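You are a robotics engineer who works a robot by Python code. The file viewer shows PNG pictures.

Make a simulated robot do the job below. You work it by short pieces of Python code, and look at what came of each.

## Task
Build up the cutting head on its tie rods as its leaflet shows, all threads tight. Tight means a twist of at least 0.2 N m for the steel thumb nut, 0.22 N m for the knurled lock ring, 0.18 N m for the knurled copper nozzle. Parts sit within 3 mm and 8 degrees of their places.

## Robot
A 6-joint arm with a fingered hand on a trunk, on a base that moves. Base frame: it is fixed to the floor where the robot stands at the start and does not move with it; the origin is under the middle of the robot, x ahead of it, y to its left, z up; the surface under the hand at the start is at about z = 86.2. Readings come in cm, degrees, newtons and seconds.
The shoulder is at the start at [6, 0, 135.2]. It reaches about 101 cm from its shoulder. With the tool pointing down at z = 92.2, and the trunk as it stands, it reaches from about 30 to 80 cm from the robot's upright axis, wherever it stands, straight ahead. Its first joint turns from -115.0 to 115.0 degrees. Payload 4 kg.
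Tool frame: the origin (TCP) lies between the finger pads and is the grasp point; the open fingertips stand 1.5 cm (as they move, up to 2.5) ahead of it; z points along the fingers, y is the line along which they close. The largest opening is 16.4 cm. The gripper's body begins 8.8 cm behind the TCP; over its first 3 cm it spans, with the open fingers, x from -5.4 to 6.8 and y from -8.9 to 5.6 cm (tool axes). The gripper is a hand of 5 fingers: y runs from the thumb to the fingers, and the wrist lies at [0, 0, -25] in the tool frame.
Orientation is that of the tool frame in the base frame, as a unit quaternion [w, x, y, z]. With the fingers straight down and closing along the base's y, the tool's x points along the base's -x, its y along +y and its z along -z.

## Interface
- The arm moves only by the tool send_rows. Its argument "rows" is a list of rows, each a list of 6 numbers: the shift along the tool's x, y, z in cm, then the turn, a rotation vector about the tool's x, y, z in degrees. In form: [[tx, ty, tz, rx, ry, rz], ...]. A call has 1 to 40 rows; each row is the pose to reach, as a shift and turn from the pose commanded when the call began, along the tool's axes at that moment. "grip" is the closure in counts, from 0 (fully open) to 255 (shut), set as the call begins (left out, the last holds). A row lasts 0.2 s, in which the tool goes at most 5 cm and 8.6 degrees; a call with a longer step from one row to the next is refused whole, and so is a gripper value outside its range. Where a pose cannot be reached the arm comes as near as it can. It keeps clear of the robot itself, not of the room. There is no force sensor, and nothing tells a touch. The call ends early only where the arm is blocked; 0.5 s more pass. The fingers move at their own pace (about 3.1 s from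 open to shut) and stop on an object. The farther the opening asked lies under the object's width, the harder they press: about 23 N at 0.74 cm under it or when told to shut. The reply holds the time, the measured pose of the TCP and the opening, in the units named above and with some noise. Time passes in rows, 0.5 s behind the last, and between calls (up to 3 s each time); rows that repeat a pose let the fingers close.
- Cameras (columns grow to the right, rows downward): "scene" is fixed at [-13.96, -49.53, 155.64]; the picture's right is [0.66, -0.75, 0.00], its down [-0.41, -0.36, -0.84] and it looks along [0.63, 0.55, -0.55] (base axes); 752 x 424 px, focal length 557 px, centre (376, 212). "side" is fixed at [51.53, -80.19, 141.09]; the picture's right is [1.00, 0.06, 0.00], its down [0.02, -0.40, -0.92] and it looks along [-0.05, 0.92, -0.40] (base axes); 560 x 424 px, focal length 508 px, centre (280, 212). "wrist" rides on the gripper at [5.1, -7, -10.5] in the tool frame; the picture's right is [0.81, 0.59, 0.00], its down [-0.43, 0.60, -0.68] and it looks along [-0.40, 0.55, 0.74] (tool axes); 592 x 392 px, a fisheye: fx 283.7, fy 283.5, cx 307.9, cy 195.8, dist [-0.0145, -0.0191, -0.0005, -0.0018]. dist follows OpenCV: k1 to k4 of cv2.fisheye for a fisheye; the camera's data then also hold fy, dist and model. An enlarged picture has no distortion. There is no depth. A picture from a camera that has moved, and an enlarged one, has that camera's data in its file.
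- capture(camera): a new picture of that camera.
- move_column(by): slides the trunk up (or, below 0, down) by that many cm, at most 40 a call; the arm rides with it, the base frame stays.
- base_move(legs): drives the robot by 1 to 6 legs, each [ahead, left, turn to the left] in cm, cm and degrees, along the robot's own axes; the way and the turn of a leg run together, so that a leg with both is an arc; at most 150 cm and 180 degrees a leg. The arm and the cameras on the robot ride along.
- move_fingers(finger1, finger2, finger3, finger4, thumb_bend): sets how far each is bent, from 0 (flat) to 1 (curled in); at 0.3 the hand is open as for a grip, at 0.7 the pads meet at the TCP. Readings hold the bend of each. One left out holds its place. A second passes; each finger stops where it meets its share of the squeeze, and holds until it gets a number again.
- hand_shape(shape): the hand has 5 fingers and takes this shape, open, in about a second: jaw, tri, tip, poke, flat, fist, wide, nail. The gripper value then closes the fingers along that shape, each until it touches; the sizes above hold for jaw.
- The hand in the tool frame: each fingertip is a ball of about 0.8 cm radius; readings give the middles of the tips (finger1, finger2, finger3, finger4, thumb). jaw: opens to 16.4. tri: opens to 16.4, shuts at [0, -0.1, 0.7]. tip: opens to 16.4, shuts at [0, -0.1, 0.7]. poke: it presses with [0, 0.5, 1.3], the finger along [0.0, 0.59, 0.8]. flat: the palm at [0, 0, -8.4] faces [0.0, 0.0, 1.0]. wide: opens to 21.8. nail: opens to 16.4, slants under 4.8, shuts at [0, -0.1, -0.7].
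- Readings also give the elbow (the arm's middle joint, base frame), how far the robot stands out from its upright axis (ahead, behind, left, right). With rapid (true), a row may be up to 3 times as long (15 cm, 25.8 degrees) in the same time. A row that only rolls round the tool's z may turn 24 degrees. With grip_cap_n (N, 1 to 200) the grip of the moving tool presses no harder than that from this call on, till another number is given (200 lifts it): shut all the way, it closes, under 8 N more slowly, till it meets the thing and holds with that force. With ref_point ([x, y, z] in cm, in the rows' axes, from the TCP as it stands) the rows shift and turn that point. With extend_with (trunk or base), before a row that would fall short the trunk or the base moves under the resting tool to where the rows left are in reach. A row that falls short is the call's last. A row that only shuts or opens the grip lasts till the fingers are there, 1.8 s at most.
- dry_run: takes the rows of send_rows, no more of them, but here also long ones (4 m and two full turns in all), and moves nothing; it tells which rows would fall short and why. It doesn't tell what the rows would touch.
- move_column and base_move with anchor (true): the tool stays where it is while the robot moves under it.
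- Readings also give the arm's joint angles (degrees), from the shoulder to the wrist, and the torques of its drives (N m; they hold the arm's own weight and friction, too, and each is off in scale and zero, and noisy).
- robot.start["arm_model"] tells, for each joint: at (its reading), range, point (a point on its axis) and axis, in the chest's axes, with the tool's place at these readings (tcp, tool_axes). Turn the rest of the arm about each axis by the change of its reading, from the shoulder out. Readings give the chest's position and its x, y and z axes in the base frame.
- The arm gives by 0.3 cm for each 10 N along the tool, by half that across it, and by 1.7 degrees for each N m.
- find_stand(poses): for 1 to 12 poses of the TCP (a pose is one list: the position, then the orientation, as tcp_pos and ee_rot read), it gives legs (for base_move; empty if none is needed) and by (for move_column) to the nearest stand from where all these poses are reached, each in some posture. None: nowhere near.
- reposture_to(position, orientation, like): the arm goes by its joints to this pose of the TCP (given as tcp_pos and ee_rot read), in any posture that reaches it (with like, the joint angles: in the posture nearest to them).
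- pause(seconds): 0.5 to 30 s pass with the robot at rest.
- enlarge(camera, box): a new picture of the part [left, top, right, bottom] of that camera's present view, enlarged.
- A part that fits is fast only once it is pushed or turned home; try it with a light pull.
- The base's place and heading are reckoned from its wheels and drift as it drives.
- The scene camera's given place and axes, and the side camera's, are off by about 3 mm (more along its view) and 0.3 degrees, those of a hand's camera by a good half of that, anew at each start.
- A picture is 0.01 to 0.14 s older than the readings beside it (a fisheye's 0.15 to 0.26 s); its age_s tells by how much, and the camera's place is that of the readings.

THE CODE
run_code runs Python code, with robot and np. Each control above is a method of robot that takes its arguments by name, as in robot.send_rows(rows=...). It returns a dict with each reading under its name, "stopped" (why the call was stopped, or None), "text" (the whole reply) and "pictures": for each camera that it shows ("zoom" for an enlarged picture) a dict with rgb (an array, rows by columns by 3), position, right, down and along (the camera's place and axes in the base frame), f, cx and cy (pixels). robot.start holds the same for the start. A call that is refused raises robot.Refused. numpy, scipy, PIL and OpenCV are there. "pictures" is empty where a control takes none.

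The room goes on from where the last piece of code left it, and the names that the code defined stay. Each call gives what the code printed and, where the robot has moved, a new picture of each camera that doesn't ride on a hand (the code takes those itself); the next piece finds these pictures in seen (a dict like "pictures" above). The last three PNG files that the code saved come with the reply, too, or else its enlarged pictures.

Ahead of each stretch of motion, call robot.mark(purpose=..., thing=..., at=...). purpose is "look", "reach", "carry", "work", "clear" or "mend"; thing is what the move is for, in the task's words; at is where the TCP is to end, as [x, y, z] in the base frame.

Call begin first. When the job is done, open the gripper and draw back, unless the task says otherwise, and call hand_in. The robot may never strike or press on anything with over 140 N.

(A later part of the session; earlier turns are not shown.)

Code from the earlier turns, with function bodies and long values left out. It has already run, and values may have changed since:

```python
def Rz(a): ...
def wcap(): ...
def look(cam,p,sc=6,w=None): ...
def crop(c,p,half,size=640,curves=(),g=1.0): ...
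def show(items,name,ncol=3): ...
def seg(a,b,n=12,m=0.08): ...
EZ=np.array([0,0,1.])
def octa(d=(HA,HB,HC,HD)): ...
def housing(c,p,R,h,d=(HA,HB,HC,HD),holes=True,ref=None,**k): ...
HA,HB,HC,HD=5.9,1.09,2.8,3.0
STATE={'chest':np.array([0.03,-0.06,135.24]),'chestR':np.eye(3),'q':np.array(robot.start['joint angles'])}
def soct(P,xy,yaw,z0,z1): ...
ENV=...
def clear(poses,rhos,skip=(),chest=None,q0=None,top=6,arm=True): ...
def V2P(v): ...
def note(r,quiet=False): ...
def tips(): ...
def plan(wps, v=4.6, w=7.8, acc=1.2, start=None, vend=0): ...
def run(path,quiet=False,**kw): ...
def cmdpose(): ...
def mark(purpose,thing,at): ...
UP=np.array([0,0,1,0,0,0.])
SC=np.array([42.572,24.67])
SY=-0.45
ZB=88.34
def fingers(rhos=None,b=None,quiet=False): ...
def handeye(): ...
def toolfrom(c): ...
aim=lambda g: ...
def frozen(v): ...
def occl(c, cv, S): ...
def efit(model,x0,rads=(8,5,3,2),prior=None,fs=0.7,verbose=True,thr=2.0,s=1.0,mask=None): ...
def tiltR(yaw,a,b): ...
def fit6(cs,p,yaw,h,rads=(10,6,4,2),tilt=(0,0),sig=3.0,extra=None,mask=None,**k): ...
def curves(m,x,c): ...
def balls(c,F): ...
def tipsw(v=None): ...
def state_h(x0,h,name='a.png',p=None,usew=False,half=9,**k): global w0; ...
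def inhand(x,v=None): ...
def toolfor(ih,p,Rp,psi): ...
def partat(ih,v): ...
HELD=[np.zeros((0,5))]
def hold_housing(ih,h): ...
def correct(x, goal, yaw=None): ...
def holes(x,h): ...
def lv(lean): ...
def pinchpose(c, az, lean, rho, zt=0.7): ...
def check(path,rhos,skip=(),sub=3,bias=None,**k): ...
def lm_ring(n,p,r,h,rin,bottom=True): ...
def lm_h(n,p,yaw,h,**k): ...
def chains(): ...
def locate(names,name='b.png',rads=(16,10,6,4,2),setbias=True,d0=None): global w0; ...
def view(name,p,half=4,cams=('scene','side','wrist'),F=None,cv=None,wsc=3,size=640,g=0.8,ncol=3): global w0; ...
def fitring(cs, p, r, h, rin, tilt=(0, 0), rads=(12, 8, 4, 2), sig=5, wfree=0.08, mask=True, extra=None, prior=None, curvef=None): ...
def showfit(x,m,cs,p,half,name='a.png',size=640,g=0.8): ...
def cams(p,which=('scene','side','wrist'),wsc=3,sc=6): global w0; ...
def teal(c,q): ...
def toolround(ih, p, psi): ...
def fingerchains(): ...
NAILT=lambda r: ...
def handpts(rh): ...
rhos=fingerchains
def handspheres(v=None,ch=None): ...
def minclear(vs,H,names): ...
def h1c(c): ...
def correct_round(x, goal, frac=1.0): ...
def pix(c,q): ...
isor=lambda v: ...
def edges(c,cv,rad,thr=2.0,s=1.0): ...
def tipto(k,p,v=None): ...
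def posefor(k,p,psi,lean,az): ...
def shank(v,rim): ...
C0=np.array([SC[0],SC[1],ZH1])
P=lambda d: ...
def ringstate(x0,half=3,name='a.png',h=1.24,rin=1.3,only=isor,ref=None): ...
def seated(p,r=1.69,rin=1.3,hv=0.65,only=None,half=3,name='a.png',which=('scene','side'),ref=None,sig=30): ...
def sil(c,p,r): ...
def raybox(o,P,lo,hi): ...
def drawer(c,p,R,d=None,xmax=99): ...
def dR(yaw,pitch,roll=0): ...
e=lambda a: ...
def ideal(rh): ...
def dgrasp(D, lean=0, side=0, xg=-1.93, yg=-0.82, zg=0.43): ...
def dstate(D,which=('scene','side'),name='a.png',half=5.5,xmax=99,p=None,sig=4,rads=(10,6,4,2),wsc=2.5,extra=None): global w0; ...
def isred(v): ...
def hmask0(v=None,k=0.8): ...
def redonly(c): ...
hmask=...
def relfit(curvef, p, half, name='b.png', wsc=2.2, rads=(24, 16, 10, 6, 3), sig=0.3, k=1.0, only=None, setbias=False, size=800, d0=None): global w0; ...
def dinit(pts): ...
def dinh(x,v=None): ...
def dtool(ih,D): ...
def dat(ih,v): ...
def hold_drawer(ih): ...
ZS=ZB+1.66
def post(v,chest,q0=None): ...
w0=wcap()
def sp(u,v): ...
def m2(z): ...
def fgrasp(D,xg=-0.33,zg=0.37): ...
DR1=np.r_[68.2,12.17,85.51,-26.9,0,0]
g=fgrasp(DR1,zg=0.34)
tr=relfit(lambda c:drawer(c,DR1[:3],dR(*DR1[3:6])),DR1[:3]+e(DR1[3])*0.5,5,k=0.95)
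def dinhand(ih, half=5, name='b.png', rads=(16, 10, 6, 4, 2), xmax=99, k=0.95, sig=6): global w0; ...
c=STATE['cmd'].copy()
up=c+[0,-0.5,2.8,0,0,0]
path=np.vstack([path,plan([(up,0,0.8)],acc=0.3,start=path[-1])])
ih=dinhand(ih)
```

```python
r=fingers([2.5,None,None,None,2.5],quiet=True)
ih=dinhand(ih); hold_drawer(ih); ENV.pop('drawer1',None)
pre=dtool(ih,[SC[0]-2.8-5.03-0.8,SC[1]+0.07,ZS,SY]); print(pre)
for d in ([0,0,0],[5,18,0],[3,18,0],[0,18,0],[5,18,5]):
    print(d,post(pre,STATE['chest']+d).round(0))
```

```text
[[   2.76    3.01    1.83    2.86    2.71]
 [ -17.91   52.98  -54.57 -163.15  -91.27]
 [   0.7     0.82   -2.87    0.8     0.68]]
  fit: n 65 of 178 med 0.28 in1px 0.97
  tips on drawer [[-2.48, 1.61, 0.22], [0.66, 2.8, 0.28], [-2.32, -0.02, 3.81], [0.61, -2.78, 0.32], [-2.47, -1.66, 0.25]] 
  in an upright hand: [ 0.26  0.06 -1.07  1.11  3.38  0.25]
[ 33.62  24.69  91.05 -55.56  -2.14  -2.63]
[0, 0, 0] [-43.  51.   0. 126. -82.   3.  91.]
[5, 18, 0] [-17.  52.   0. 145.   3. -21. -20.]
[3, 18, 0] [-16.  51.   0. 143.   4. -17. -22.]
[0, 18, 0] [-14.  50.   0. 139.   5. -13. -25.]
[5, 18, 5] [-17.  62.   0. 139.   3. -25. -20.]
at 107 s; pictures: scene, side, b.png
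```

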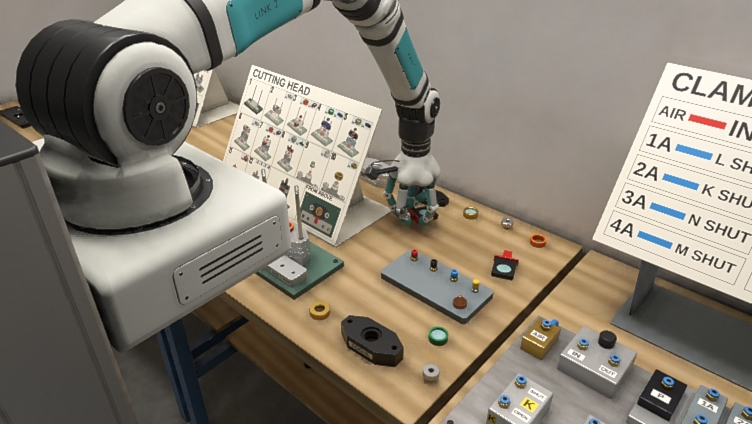

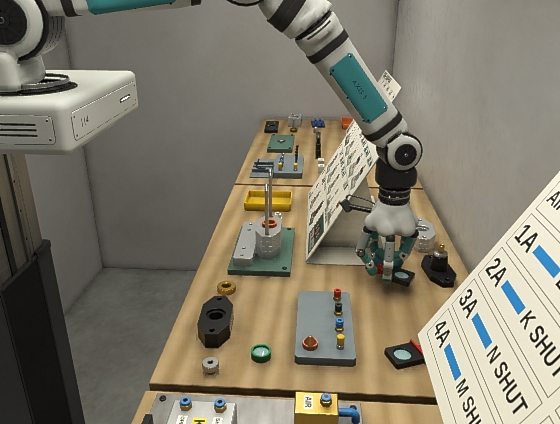

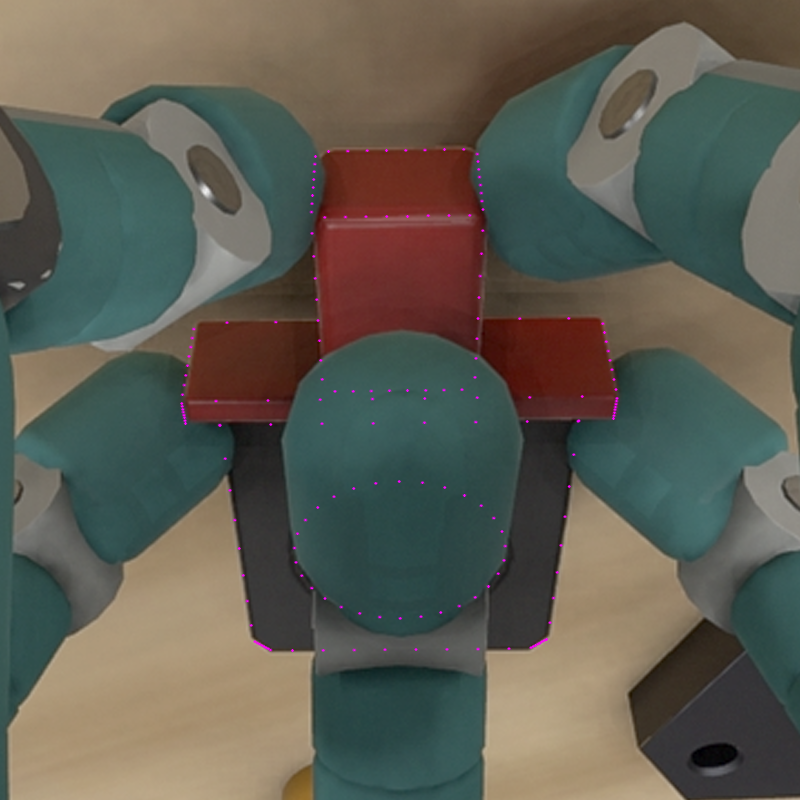

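```python
c=STATE['cmd'].copy()
end=np.r_[29.6,-2.0,92.3,-55.5,0,0]
path=plan([(np.r_[64.5,6.5,93.3,-76,0,0],4),(np.r_[45,0,93.3,-62,0,0],8),(end,0)],v=3.8,acc=0.8)
check(path,rhos(),top=6)
print([post(v,STATE['chest'],None).round(0)[[3,4,5]].tolist() for v in path[::2]])
```

```text
rows 16 | every row is in reach
 clear: [(1.5, 'leaflet', 'cam', 0), (2.24, 'table', 'held', 0), (2.35, 'focus', 'held', 48), (2.69, 'redf', 'held', 23), (2.74, 'blackf', 'held', 23), (4.58, 'cap', 'held', 0)]
 q end [  5.  48.   0. 145.  -0. -13. -38.] min [-11.  47.   0.  69. -14. -13. -38.] max [  5.  73.   0. 145.   4.  38.   1.] ik err 0.01
[[71.0, 0.0, 37.0], [78.0, 0.0, 35.0], [92.0, 0.0, 29.0], [107.0, 0.0, 20.0], [120.0, 0.0, 11.0], [132.0, 4.0, 1.0], [140.0, -1.0, -8.0], [144.0, -0.0, -13.0]]
at 107 s; pictures: scene, side
```

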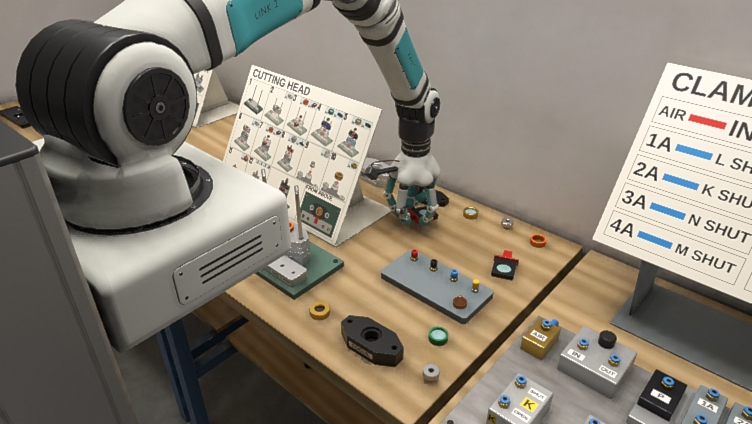

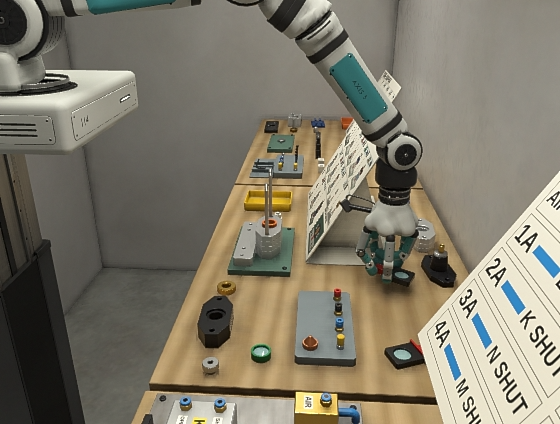

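```python
mark('carry','drawer',pre)
r=run(path); print(tips())
ih=dinhand(ih,rads=(12,8,5,3,2))
```

```text
t 110.7 stopped None | meas [ 29.75  -2.11  92.3  -55.54  -0.21   0.15] off [ 0.15 -0.11  0.   -0.04 -0.21  0.15] | w 1.7 bend [0.61, 0.59, 0.91, 0.59, 0.61]
   q [5.0, 48.4, 0.0, 144.6, 1.0, -13.0, -40.3] tq [0.15, -15.52, 0.22, 1.11, 0.28, 0.14, -0.11]
[[   2.76    3.01    1.83    2.86    2.71]
 [ -17.91   52.98  -54.57 -163.15  -91.27]
 [   0.7     0.82   -2.87    0.8     0.68]]
  fit: n 61 of 178 med 0.28 in1px 0.89
  tips on drawer [[-2.47, 1.63, 0.18], [0.67, 2.8, 0.27], [-2.34, -0.03, 3.77], [0.6, -2.77, 0.28], [-2.47, -1.64, 0.2]] 
  in an upright hand: [ 0.25  0.05 -1.04  1.36  3.77 -0.07]
at 111 s; pictures: scene, side, b.png
```

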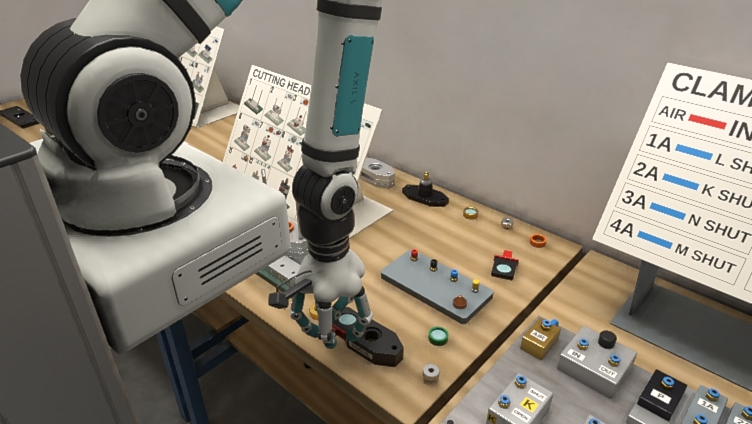

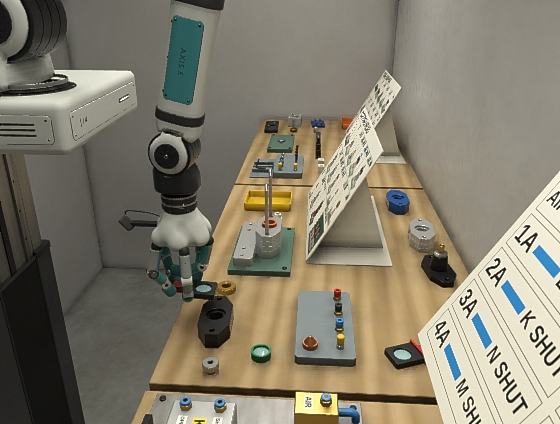

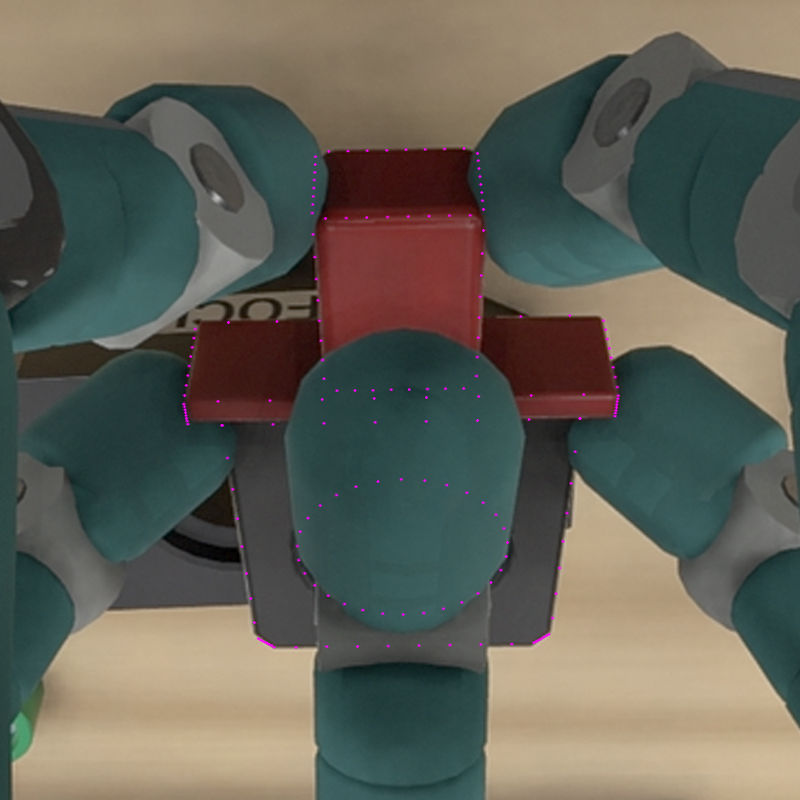

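```python
mark('carry','drawer',pre)
r=robot.base_move(legs=[[3.5,18,0]]); STATE['cmd']=STATE['cmd']+[3.5,18,0,0,0,0]; note(r); print(r['text'])
STATE['cmd']=cmdpose(); print(STATE['cmd'])
ih=dinhand(ih,rads=(12,8,5,3,2),name=None)
x=dstate(dat(ih,STATE['cmd']+STATE['bias']),half=6.5,sig=3,rads=(20,14,10,6,4,2))
print('hand',dtool(ih,x),dtool(ih,x)-STATE['cmd'])
```

```text
t 112.7 stopped None | meas [ 33.2   15.75  92.24 -55.79   0.05   0.15] off [ 0.1  -0.25 -0.06 -0.29  0.05  0.15] | w 1.7 bend [0.61, 0.59, 0.91, 0.59, 0.61]
   q [5.0, 48.5, 0.0, 144.4, 0.2, -12.8, -39.6] tq [0.35, -15.97, 0.54, 1.39, 0.22, 0.06, -0.03]
clock: 112.7
tcp_pos: [33.2, 15.75, 92.24]
ee_rot: [-0.001, 0.468, 0.884, -0.001]
grip_width: 1.7
shape: fingers
bend: [0.61, 0.59, 0.91, 0.59, 0.61]
fingertips: [[2.63, -0.85, 0.7], [1.81, 2.4, 0.82], [1.06, -1.49, -2.87], [-2.74, -0.83, 0.8], [-0.06, -2.71, 0.68]]
joint angles: [5.0, 48.5, 0.0, 144.4, 0.2, -12.8, -39.6]
joint torques: [0.35, -15.97, 0.54, 1.39, 0.22, 0.06, -0.03]
elbow: [38.61, 15.5, 157.69]
trunk travel left (down, up): [-89.9, 9.1]
robot x, y, heading: [3.65, 17.79, 0.0]
stands out: [42.2, 32.9, 31.3, 31.3]
chest position: [3.72, 17.8, 137.08]
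chest axes: [[1.0, -0.0038, -0.0013], [0.0038, 1.0, -0.0012], [0.0013, 0.0012, 1.0]]
[ 33.27  15.63  92.25 -55.84  -0.     0.04]
  fit: n 63 of 178 med 0.34 in1px 0.89
  tips on drawer [[-2.46, 1.61, 0.15], [0.68, 2.8, 0.25], [-2.33, -0.05, 3.74], [0.63, -2.78, 0.26], [-2.44, -1.66, 0.17]] 
  in an upright hand: [ 0.24  0.07 -1.02  1.13  3.92 -0.05]
  fit: n 210 of 457 med 0.47 in1px 0.83
drawer [33.52 15.94 91.08 -1.36  3.27  0.1 ]
[[-2.43  1.76  0.3 ]
 [ 0.7   2.97  0.36]
 [-2.24  0.12  3.89]
 [ 0.7  -2.61  0.39]
 [-2.39 -1.51  0.33]]
hand [ 33.27  15.88  92.1  -56.49  -0.26  -0.62] [-0.    0.25 -0.16 -0.65 -0.26 -0.66]
at 113 s; pictures: scene, side, a.png
```

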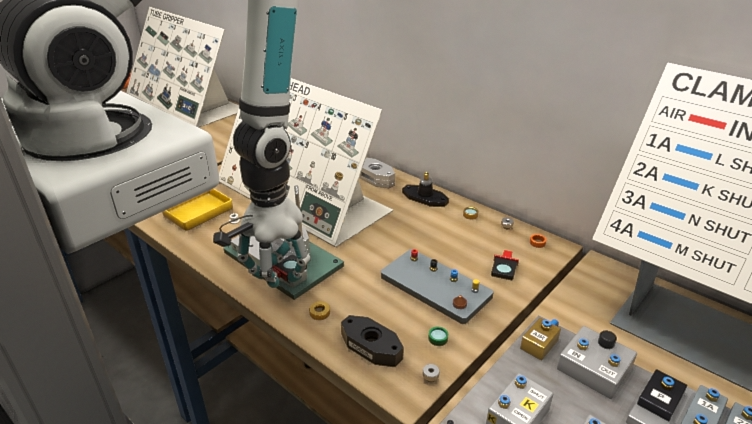

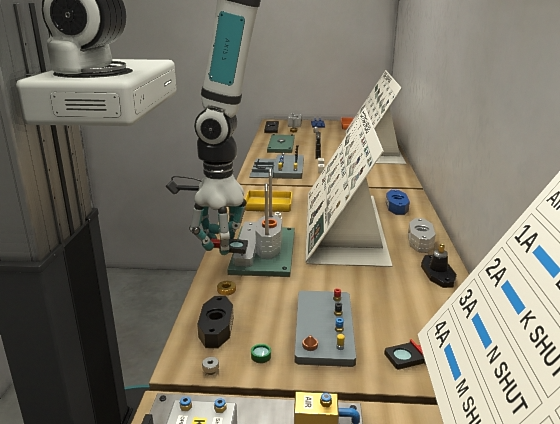

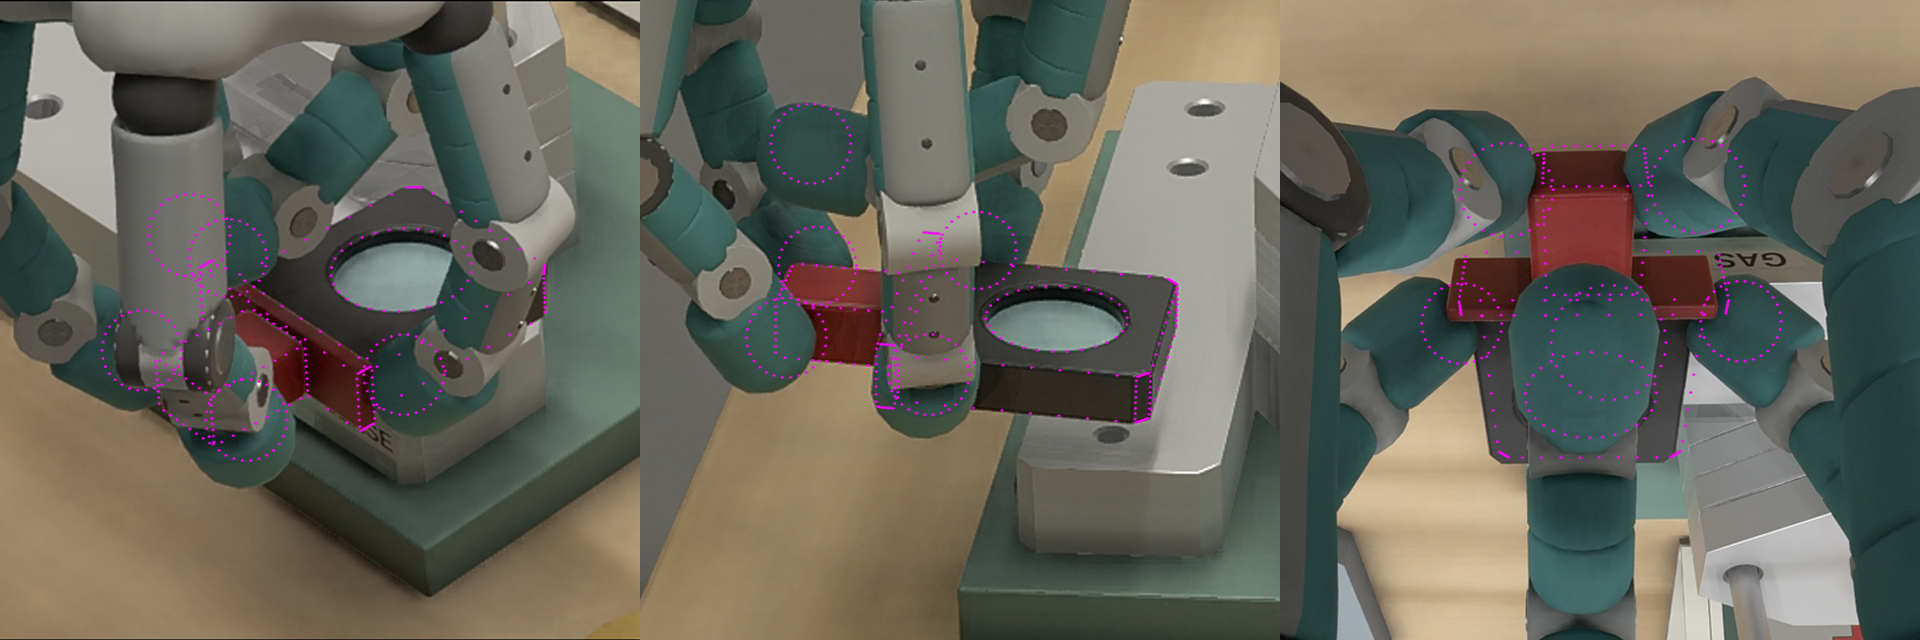

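```python
STATE['bias']=np.array([0,0.25,-0.14,0,0,0.])
ih=dinh(x); hold_drawer(ih)
Dp=np.r_[SC[0]-2.8-5.03-0.7,SC[1]+0.07,ZS,SY,0,0]; pre=dtool(ih,Dp); print(pre)
path=plan([(aim(pre+[-0.4,-2.0,0.3,0,0,0]),1.5,2.2),(aim(pre),0,1.2)],acc=0.7)
check(path,rhos(),top=5)
r=run(path)
SL=np.array([4.5,1.05,2.27])
def slot(c,top,yaw,h=3.55,S=None):
    W,z0,z1=SL if S is None else S; R=Rz(yaw); o=np.array(top,float)-[0,0,h]; P=lambda y,z:o+R@[-2.8,y,z]
    return [seg(P(-W/2,z0),P(W/2,z0),16),seg(P(-W/2,z1),P(W/2,z1),16),seg(P(-W/2,z0),P(-W/2,z1),8),seg(P(W/2,z0),P(W/2,z1),8)]
x=dstate(Dp,half=4.5,p=[38.6,24.7,90],extra=lambda c:slot(c,C0,SY),sig=3)
```

```text
[ 33.74  24.68  91.02 -54.93  -1.98  -2.56]
 rows 7 | every row is in reach
 clear: [(0.7, 'stack', 'held', 21), (1.13, 'manifold', 'held', 21), (1.56, 'rod1', 'palm', 11), (2.18, 'ring1', 'held', 21), (3.09, 'plate', 'f2', 21)]
 q end [-17.  51.   0. 143.   3. -17. -21.] min [-17.  49.   0. 143.  -0. -18. -38.] max [  4.  51.   0. 145.   3. -13. -21.] ik err 0.00
t 114.5 stopped None | meas [ 33.62  24.41  91.21 -54.92  -2.06  -2.49] off [-0.12 -0.02  0.05  0.   -0.09  0.07] | w 1.7 bend [0.61, 0.59, 0.91, 0.59, 0.61]
   q [-16.6, 50.8, 0.0, 143.6, 3.6, -17.4, -22.0] tq [-0.44, -16.46, 0.42, 1.5, 0.13, -0.08, 0.04]
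  fit: n 223 of 473 med 0.49 in1px 0.81
drawer [33.9  24.78 90.06 -0.26  0.23 -0.01]
[[-2.33  1.55  0.12]
 [ 0.79  2.76  0.18]
 [-2.16 -0.09  3.71]
 [ 0.79 -2.82  0.22]
 [-2.3  -1.72  0.15]]
at 114 s; pictures: scene, side, a.png
```

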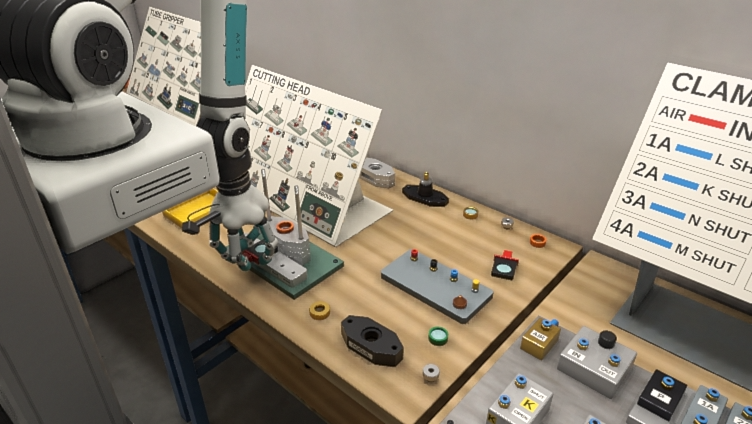

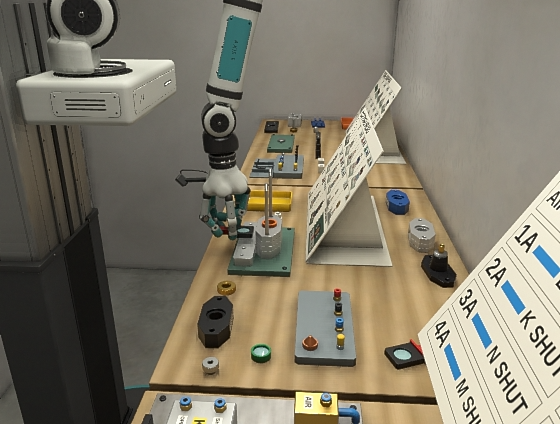

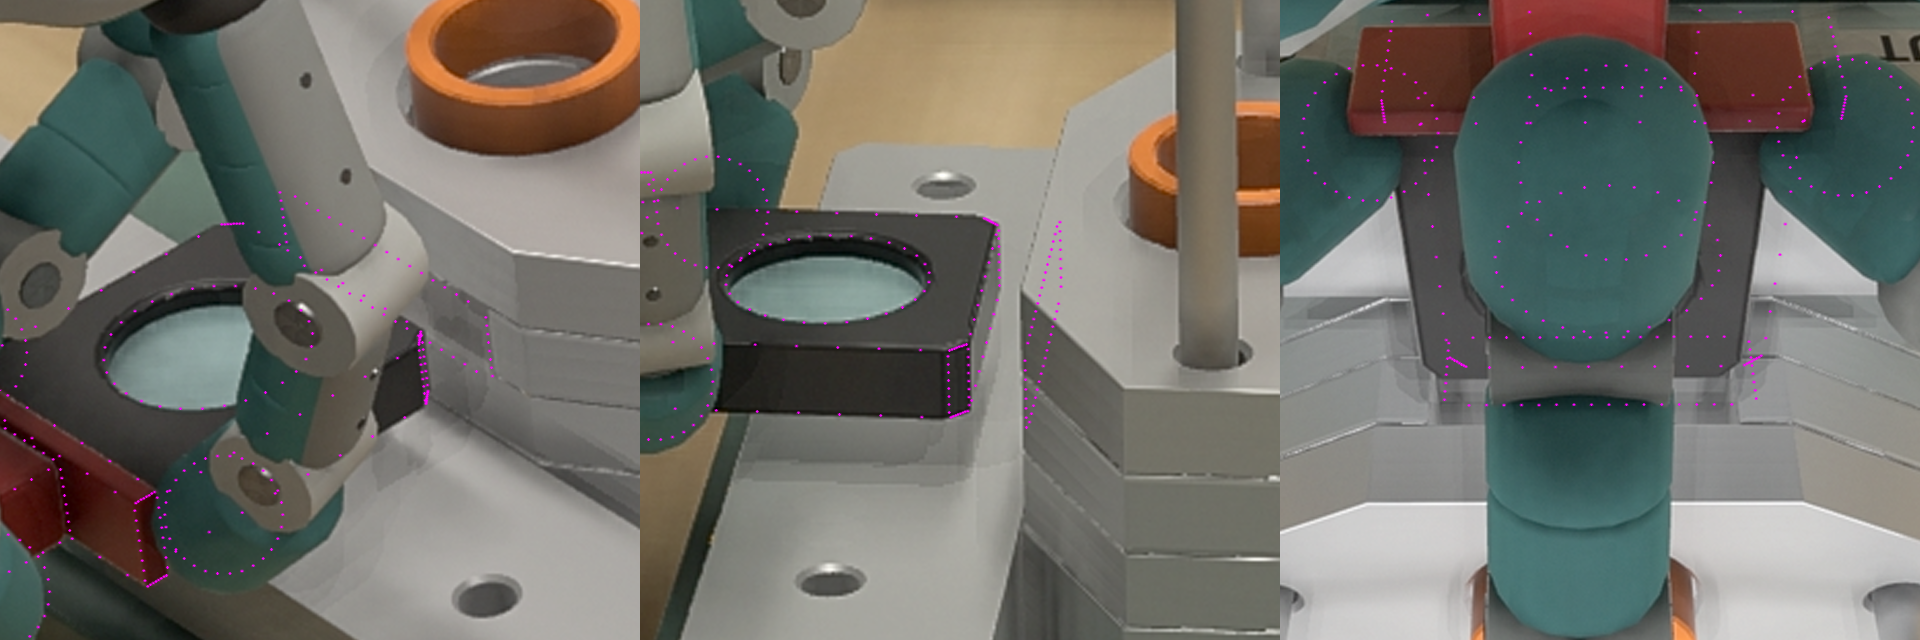

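```python
xD=x.copy()
cs=[look(k,[41,22.5,90.5],sc=6) for k in ('scene','side')]
def seams(c,top,R,zs):
    out=[]
    O=octa((HA,HB,HC,HD)); T=np.c_[O,np.zeros(len(O))]@R.T+top
    for i in range(len(O)):
        a,b=T[i],T[(i+1)%len(O)]; n=np.cross(b-a,EZ); n/=np.linalg.norm(n); vv=c['position']-a
        if frozen(n@vv/np.linalg.norm(vv)>0.15 and abs(n[0])<0.95): out+=[seg(np.r_[a[:2],z],np.r_[b[:2],z],12) for z in zs]
    return out
def m(z):
    top=z[:3]; R=Rz(z[3]); return [(c,cv) for c in cs for cv in housing(c,top,R,3.55,bottom=False)+seams(c,top,R,z[4:7])]
z=efit(m,np.r_[C0,SY,ZB,ZB+1.05,ZB+2.27],rads=(5,3,2),mask=hmask(k=1.0)); print(z)
H1=z.copy()
w0=wcap(); cw=look('wrist',[39.3,24.7,90],sc=4,w=w0)
show([crop(c,[41,22.5,90.5],4.5,640,curves=curves(m,z,c),g=0.8) for c in cs]+[crop(cw,[39.3,24.7,90],3.6,640,g=0.8)],'a.png')
```

```text
fit: n 399 of 500 med 0.47 in1px 0.83
[42.63 24.64 91.95 -0.64 88.32 89.46 90.66]
at 114 s; pictures: a.png
```

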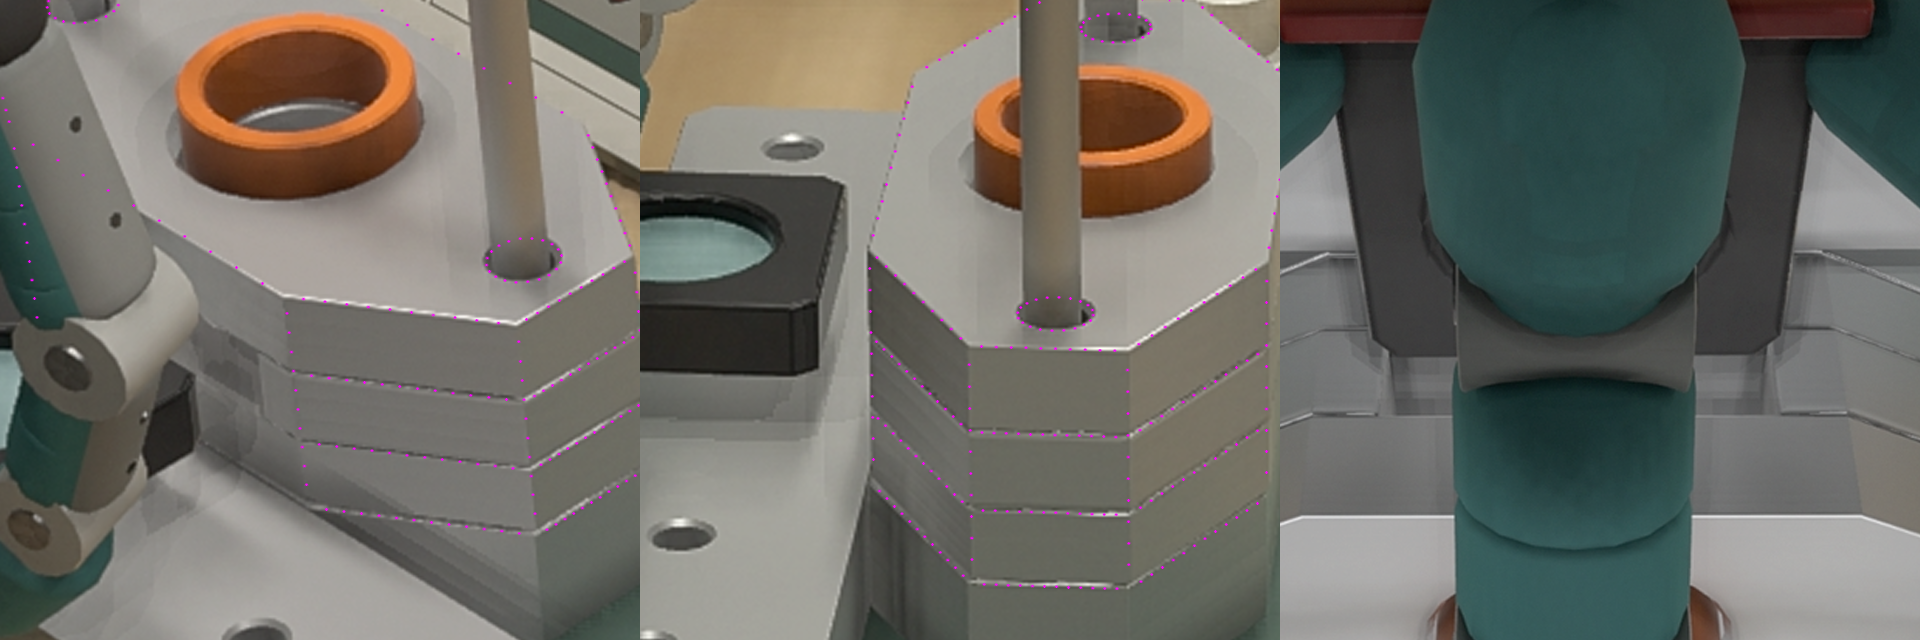

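```python
ZH1=91.94; ZS=90.05
mark('carry','drawer',STATE['cmd']+[4.1,0,0,0,0,0])
r=run([STATE['cmd']+[0.35,-0.02,0,0,0,0],STATE['cmd']+[0.72,-0.04,0,0,0,0]])
def nose(x): R=dR(*x[3:6]); print('nose',[(x[:3]+R@[5.03,s,0]).round(2) for s in (-2.1,2.1)])
x=dstate(xD+[0.72,0,0,0,0,0],half=3.8,p=[39,24.7,90],sig=1.5,wsc=3.5); nose(x)
```

```text
t 115.2 stopped None | meas [ 34.4   24.44  91.19 -54.92  -2.06  -2.49] off [-0.06  0.05  0.03  0.   -0.09  0.07] | w 1.7 bend [0.61, 0.59, 0.91, 0.59, 0.61]
   q [-16.0, 50.7, 0.0, 142.6, 3.5, -16.4, -22.6] tq [0.14, -16.78, -0.04, 1.5, 0.22, 0.02, -0.06]
  fit: n 208 of 473 med 0.56 in1px 0.75
drawer [34.67 24.71 90.02 -0.56  0.22 -0.1 ]
[[-2.39  1.57  0.16]
 [ 0.73  2.8   0.23]
 [-2.22 -0.08  3.75]
 [ 0.75 -2.78  0.25]
 [-2.34 -1.7   0.19]]
nose [array([39.68, 22.56, 90.01]), array([39.72, 26.76, 90.  ])]
at 115 s; pictures: scene, side, a.png
```

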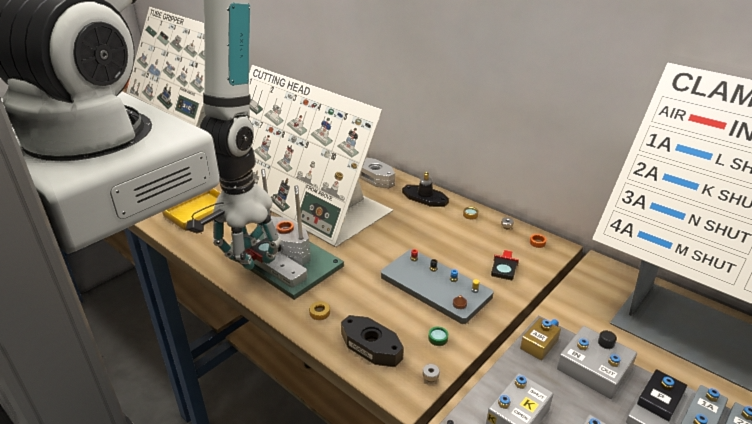

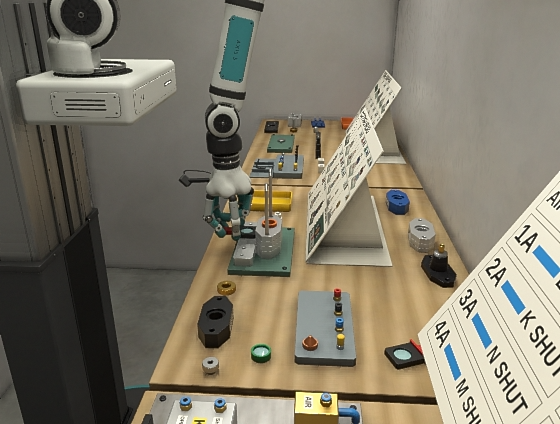

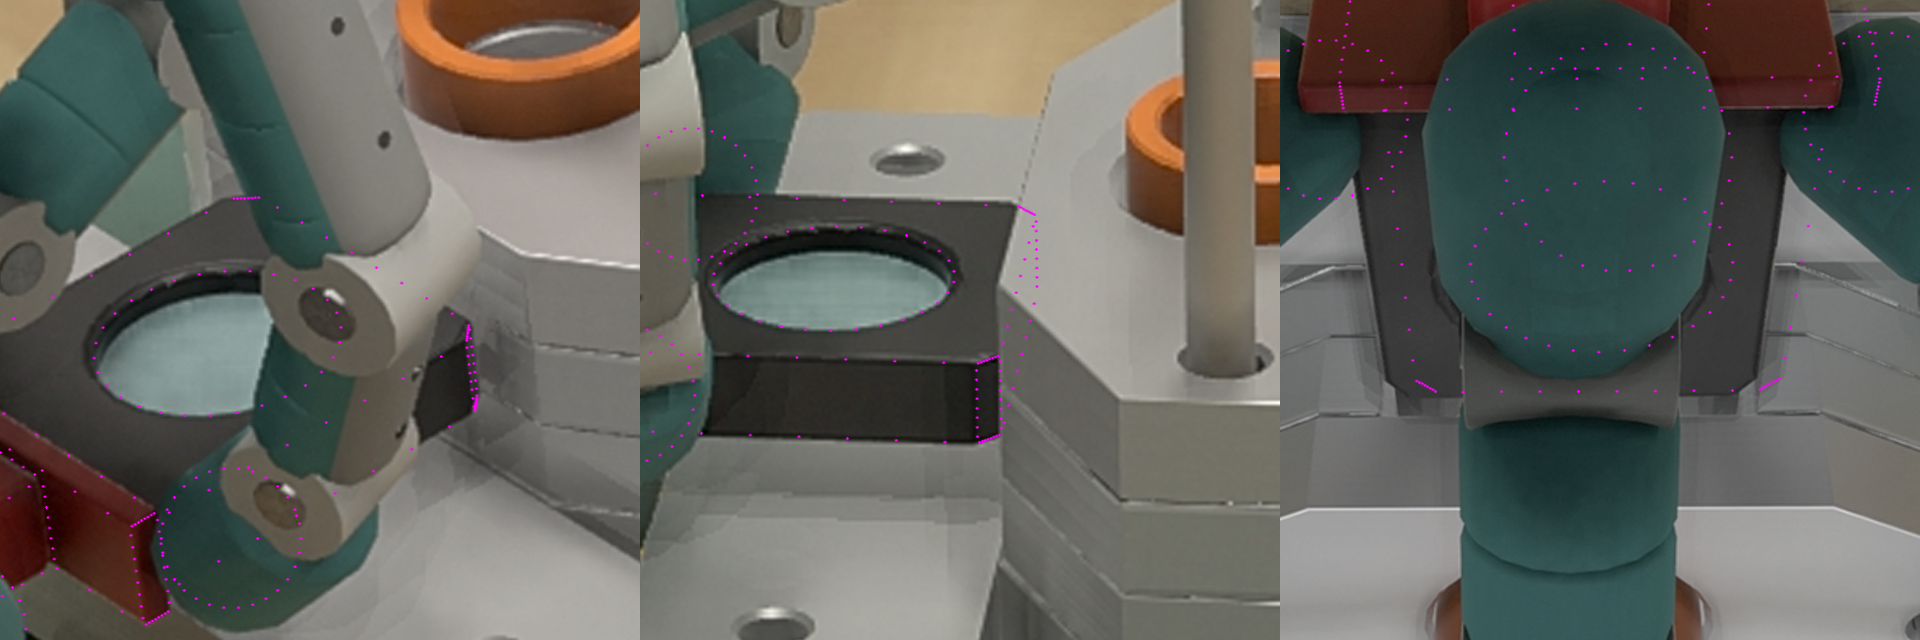

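```python
c=STATE['cmd'].copy()
r=run(plan([(c+[1.0,-0.01,0.04,0,0,0],0,0.35)],acc=0.3)); print(tips())
x=dstate(x+[1.0,0,0,0,0,0],half=4.5,p=[38.5,24.7,90],sig=1.5,wsc=3,xmax=3.2); nose(x)
```

```text
t 116.3 stopped None | meas [ 35.42  24.37  91.12 -54.92  -1.96  -2.44] off [-0.04 -0.01 -0.08  0.    0.02  0.12] | w 1.7 bend [0.61, 0.59, 0.91, 0.59, 0.61]
   q [-15.3, 50.5, 0.0, 141.3, 3.7, -14.9, -23.6] tq [-0.02, -17.03, 0.27, 1.6, 0.4, 0.04, -0.04]
[[   2.76    3.01    1.83    2.86    2.71]
 [ -17.91   52.98  -54.57 -163.15  -91.27]
 [   0.7     0.82   -2.87    0.8     0.68]]
  fit: n 109 of 317 med 0.45 in1px 0.84
drawer [35.73 24.67 89.99  0.59  0.3  -0.15]
[[-2.42  1.65  0.23]
 [ 0.72  2.81  0.3 ]
 [-2.28 -0.01  3.82]
 [ 0.63 -2.77  0.32]
 [-2.44 -1.63  0.25]]
nose [array([40.78, 22.62, 89.97]), array([40.74, 26.82, 89.96])]
at 116 s; pictures: scene, side, a.png
```

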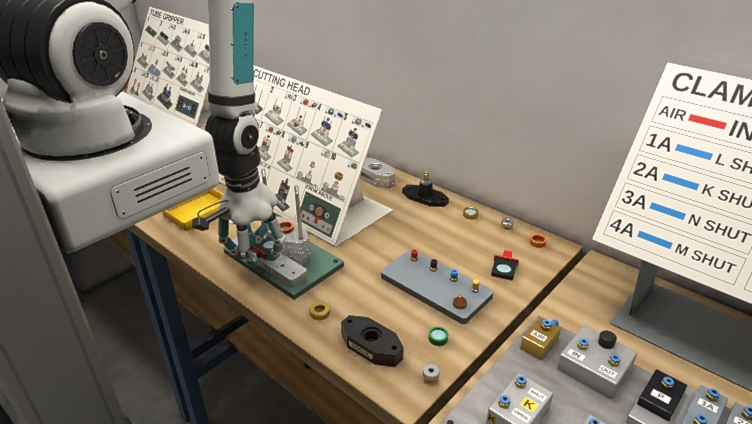

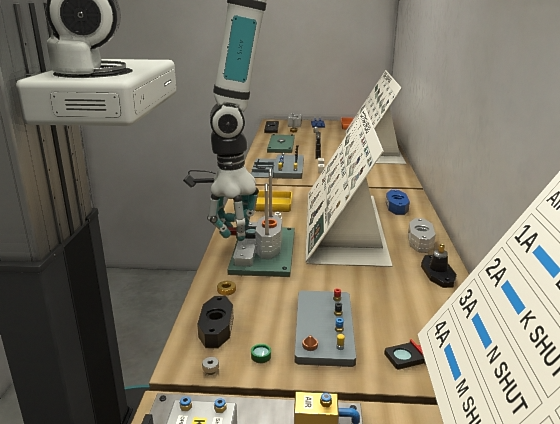

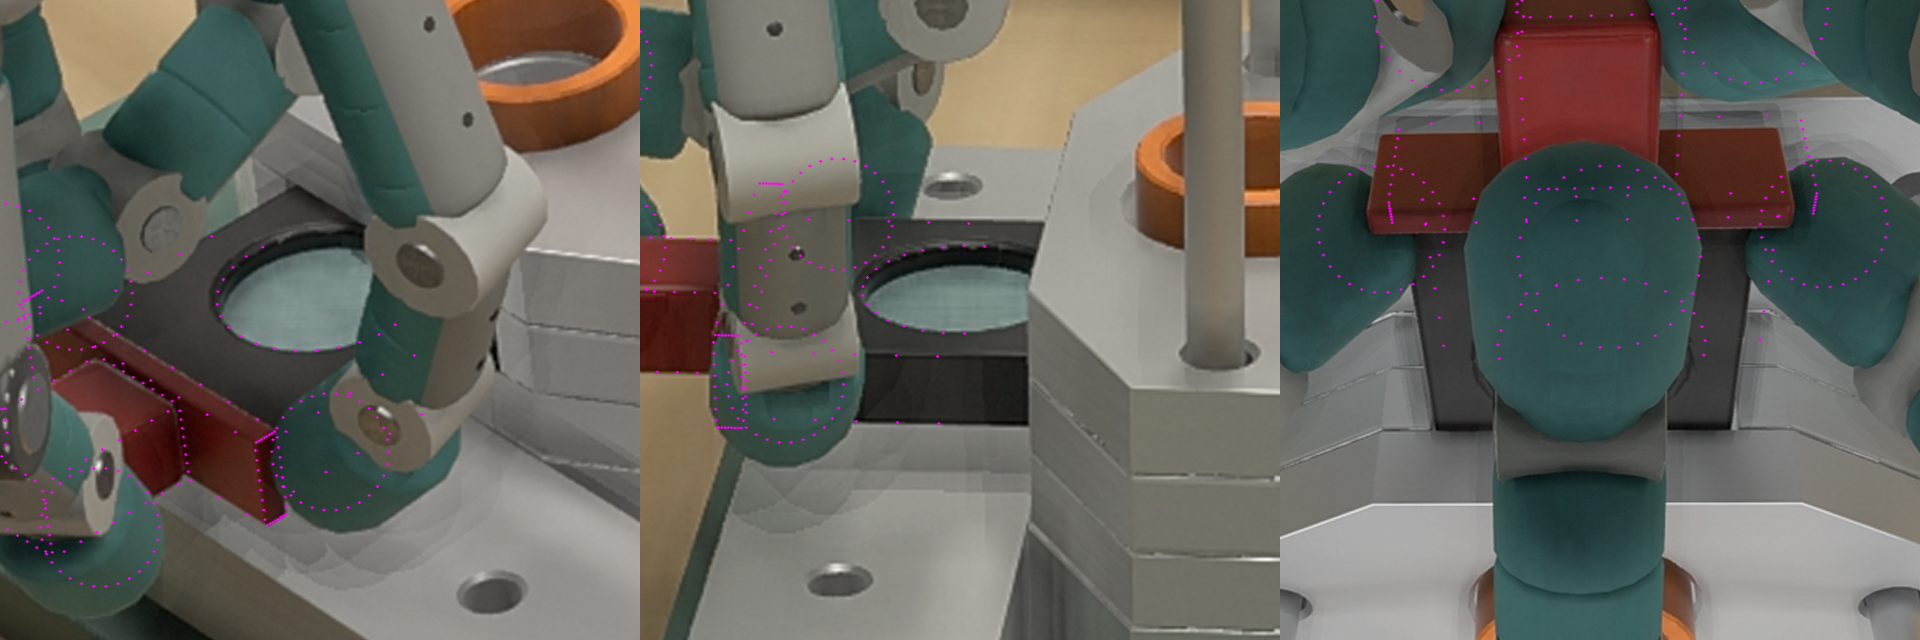

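```python
HELD[0]=np.zeros((0,5)); ENV['stack']=lambda P:soct(P,SC+np.array([0.05,-0.02]),SY,86,ZH1)
c=STATE['cmd'].copy()
path=plan([(c+[2.25,-0.02,0.05,0,0,0],0,0.7)],acc=0.4); check(path,rhos(),top=4)
clear([V2P(path[-1]+STATE['bias'])],[3.3,3.6,'c',3.6,3.3],top=4)
r=run(path); print(tips())
x=dstate(np.r_[x[:3]+[2.25,0,0],SY,0,0],half=4.5,p=[38.5,24.7,90],sig=1.0,wsc=3,xmax=1.0)
```

```text
rows 5 | every row is in reach
 clear: [(0.11, 'stack', 'f2', 15), (1.13, 'manifold', 'f1', 15), (1.17, 'ring1', 'f3', 15), (1.2, 'rod1', 'palm', 15)]
 q end [-15.  50.   0. 138.   4. -12. -25.] min [-16.  50.   0. 138.   4. -15. -25.] max [-15.  51.   0. 141.   4. -12. -23.] ik err 0.00
 clear: [(0.18, 'stack', 'f2', 0), (1.15, 'manifold', 'f1', 0), (1.18, 'ring1', 'f3', 0), (1.2, 'rod1', 'palm', 0)]
 q end [-15.  50.   0. 138.   4. -12. -25.] min [-15.  50.   0. 138.   4. -12. -25.] max [-15.  50.   0. 138.   4. -12. -25.] ik err 0.00
t 117.6 stopped None | meas [ 37.52  24.46  91.27 -55.08  -1.96  -2.44] off [-0.19  0.1   0.02 -0.15  0.02  0.12] | w 1.7 bend [0.61, 0.59, 0.91, 0.59, 0.61]
   q [-14.2, 50.0, 0.0, 138.5, 4.5, -11.6, -25.4] tq [0.27, -17.46, -0.05, 0.74, 0.31, -0.01, -0.02]
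[[   2.76    3.01    1.83    2.86    2.71]
 [ -17.91   52.98  -54.57 -163.15  -91.27]
 [   0.7     0.82   -2.87    0.8     0.68]]
  fit: n 69 of 254 med 0.64 in1px 0.78
drawer [37.93 24.79 90.04  1.03  0.31  0.36]
[[-2.37  1.53  0.22]
 [ 0.79  2.67  0.28]
 [-2.24 -0.09  3.82]
 [ 0.66 -2.91  0.35]
 [-2.4  -1.74  0.27]]
at 118 s; pictures: scene, side, a.png
```

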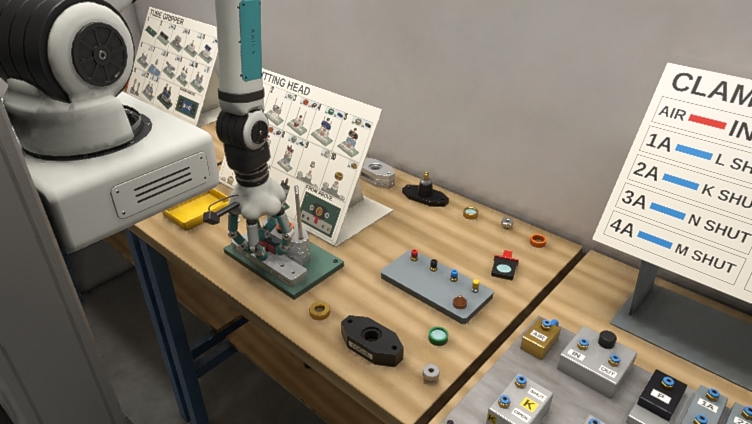

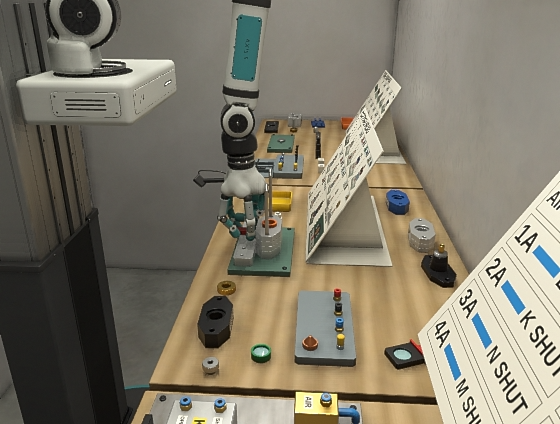

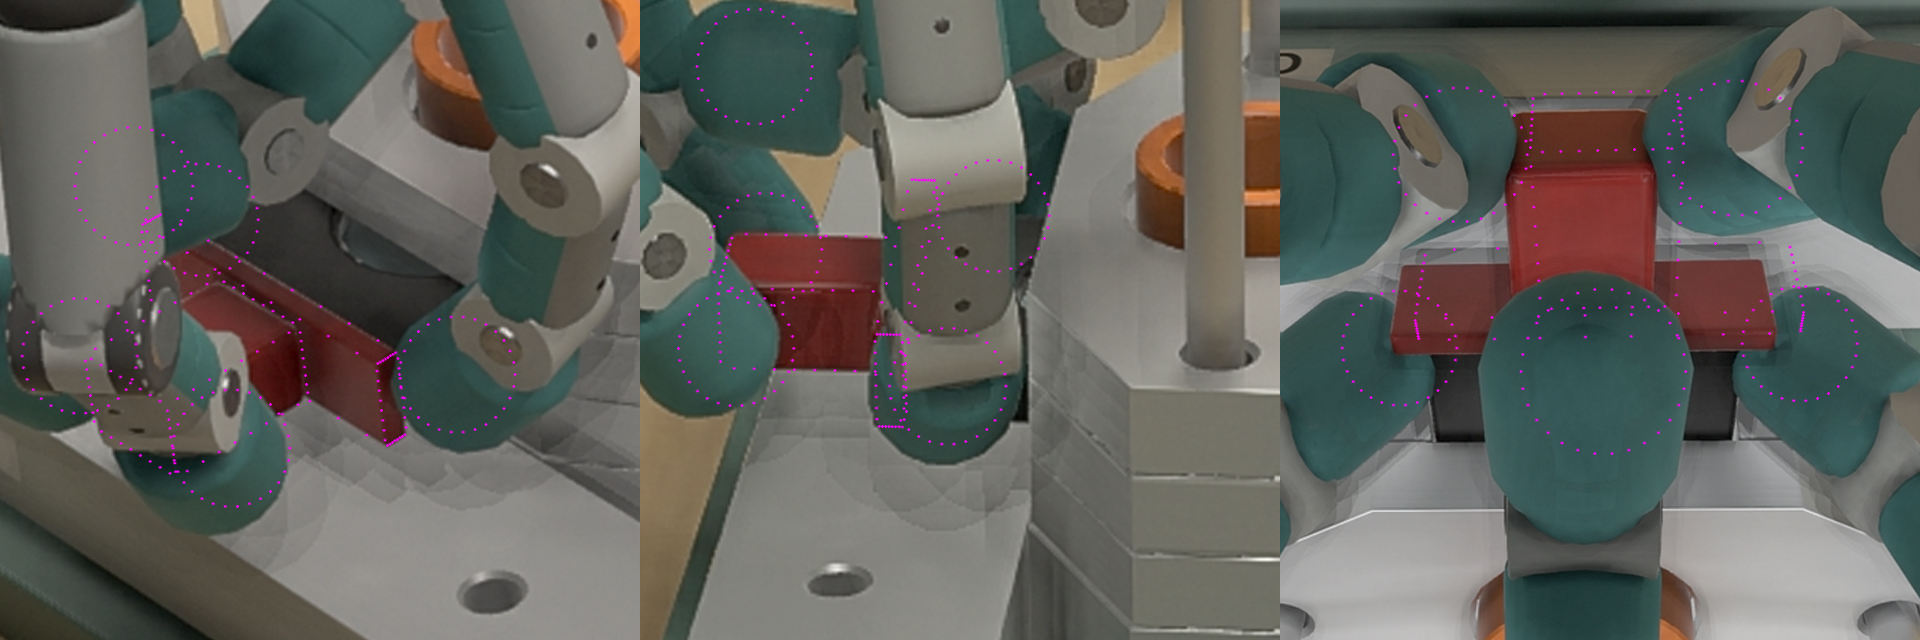

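```python
mark('work','drawer',STATE['cmd']+[-0.7,0,0,0,0,0])
r=fingers([3.2,3.8,None,3.8,3.2],quiet=True)
c=STATE['cmd'].copy()
r=run(plan([(c+[-3.0,0.03,-0.2,0,0,0],0,1.4)],acc=0.9))
r=fingers([0.8,None,None,None,0.8],quiet=True)
x=dstate(np.r_[37.93,24.7,89.98,SY,0,0],half=5,p=[37.5,24.7,90],sig=2.0,wsc=2.5,xmax=1.0)
```

```text
[[   3.18    3.65    1.83    3.74    3.24]
 [ -17.92   54.48  -54.57 -162.1   -89.12]
 [   0.74    0.62   -2.87    0.67    0.73]]
t 120.0 stopped None | meas [ 34.82  24.45  91.1  -55.03  -1.96  -2.44] off [ 0.11  0.06  0.05 -0.1   0.02  0.12] | w 2.3 bend [0.58, 0.55, 0.91, 0.55, 0.58]
   q [-15.7, 50.9, 0.0, 142.1, 3.6, -16.2, -23.0] tq [-0.39, -16.12, 0.3, 1.13, 0.06, -0.02, 0.0]
[[   2.4     3.86    1.83    3.74    2.06]
 [ -18.74   52.89  -54.57 -162.1   -90.28]
 [   0.65    0.57   -2.87    0.67    0.83]]
  fit: n 150 of 254 med 0.59 in1px 0.81
drawer [37.91 24.64 89.97  1.09  0.6  -0.33]
[[-5.07  1.51  0.13]
 [-1.93  3.71  0.42]
 [-5.23  0.09  3.64]
 [-2.14 -3.54  0.3 ]
 [-4.86 -1.1  -0.04]]
at 121 s; pictures: scene, side, a.png
```

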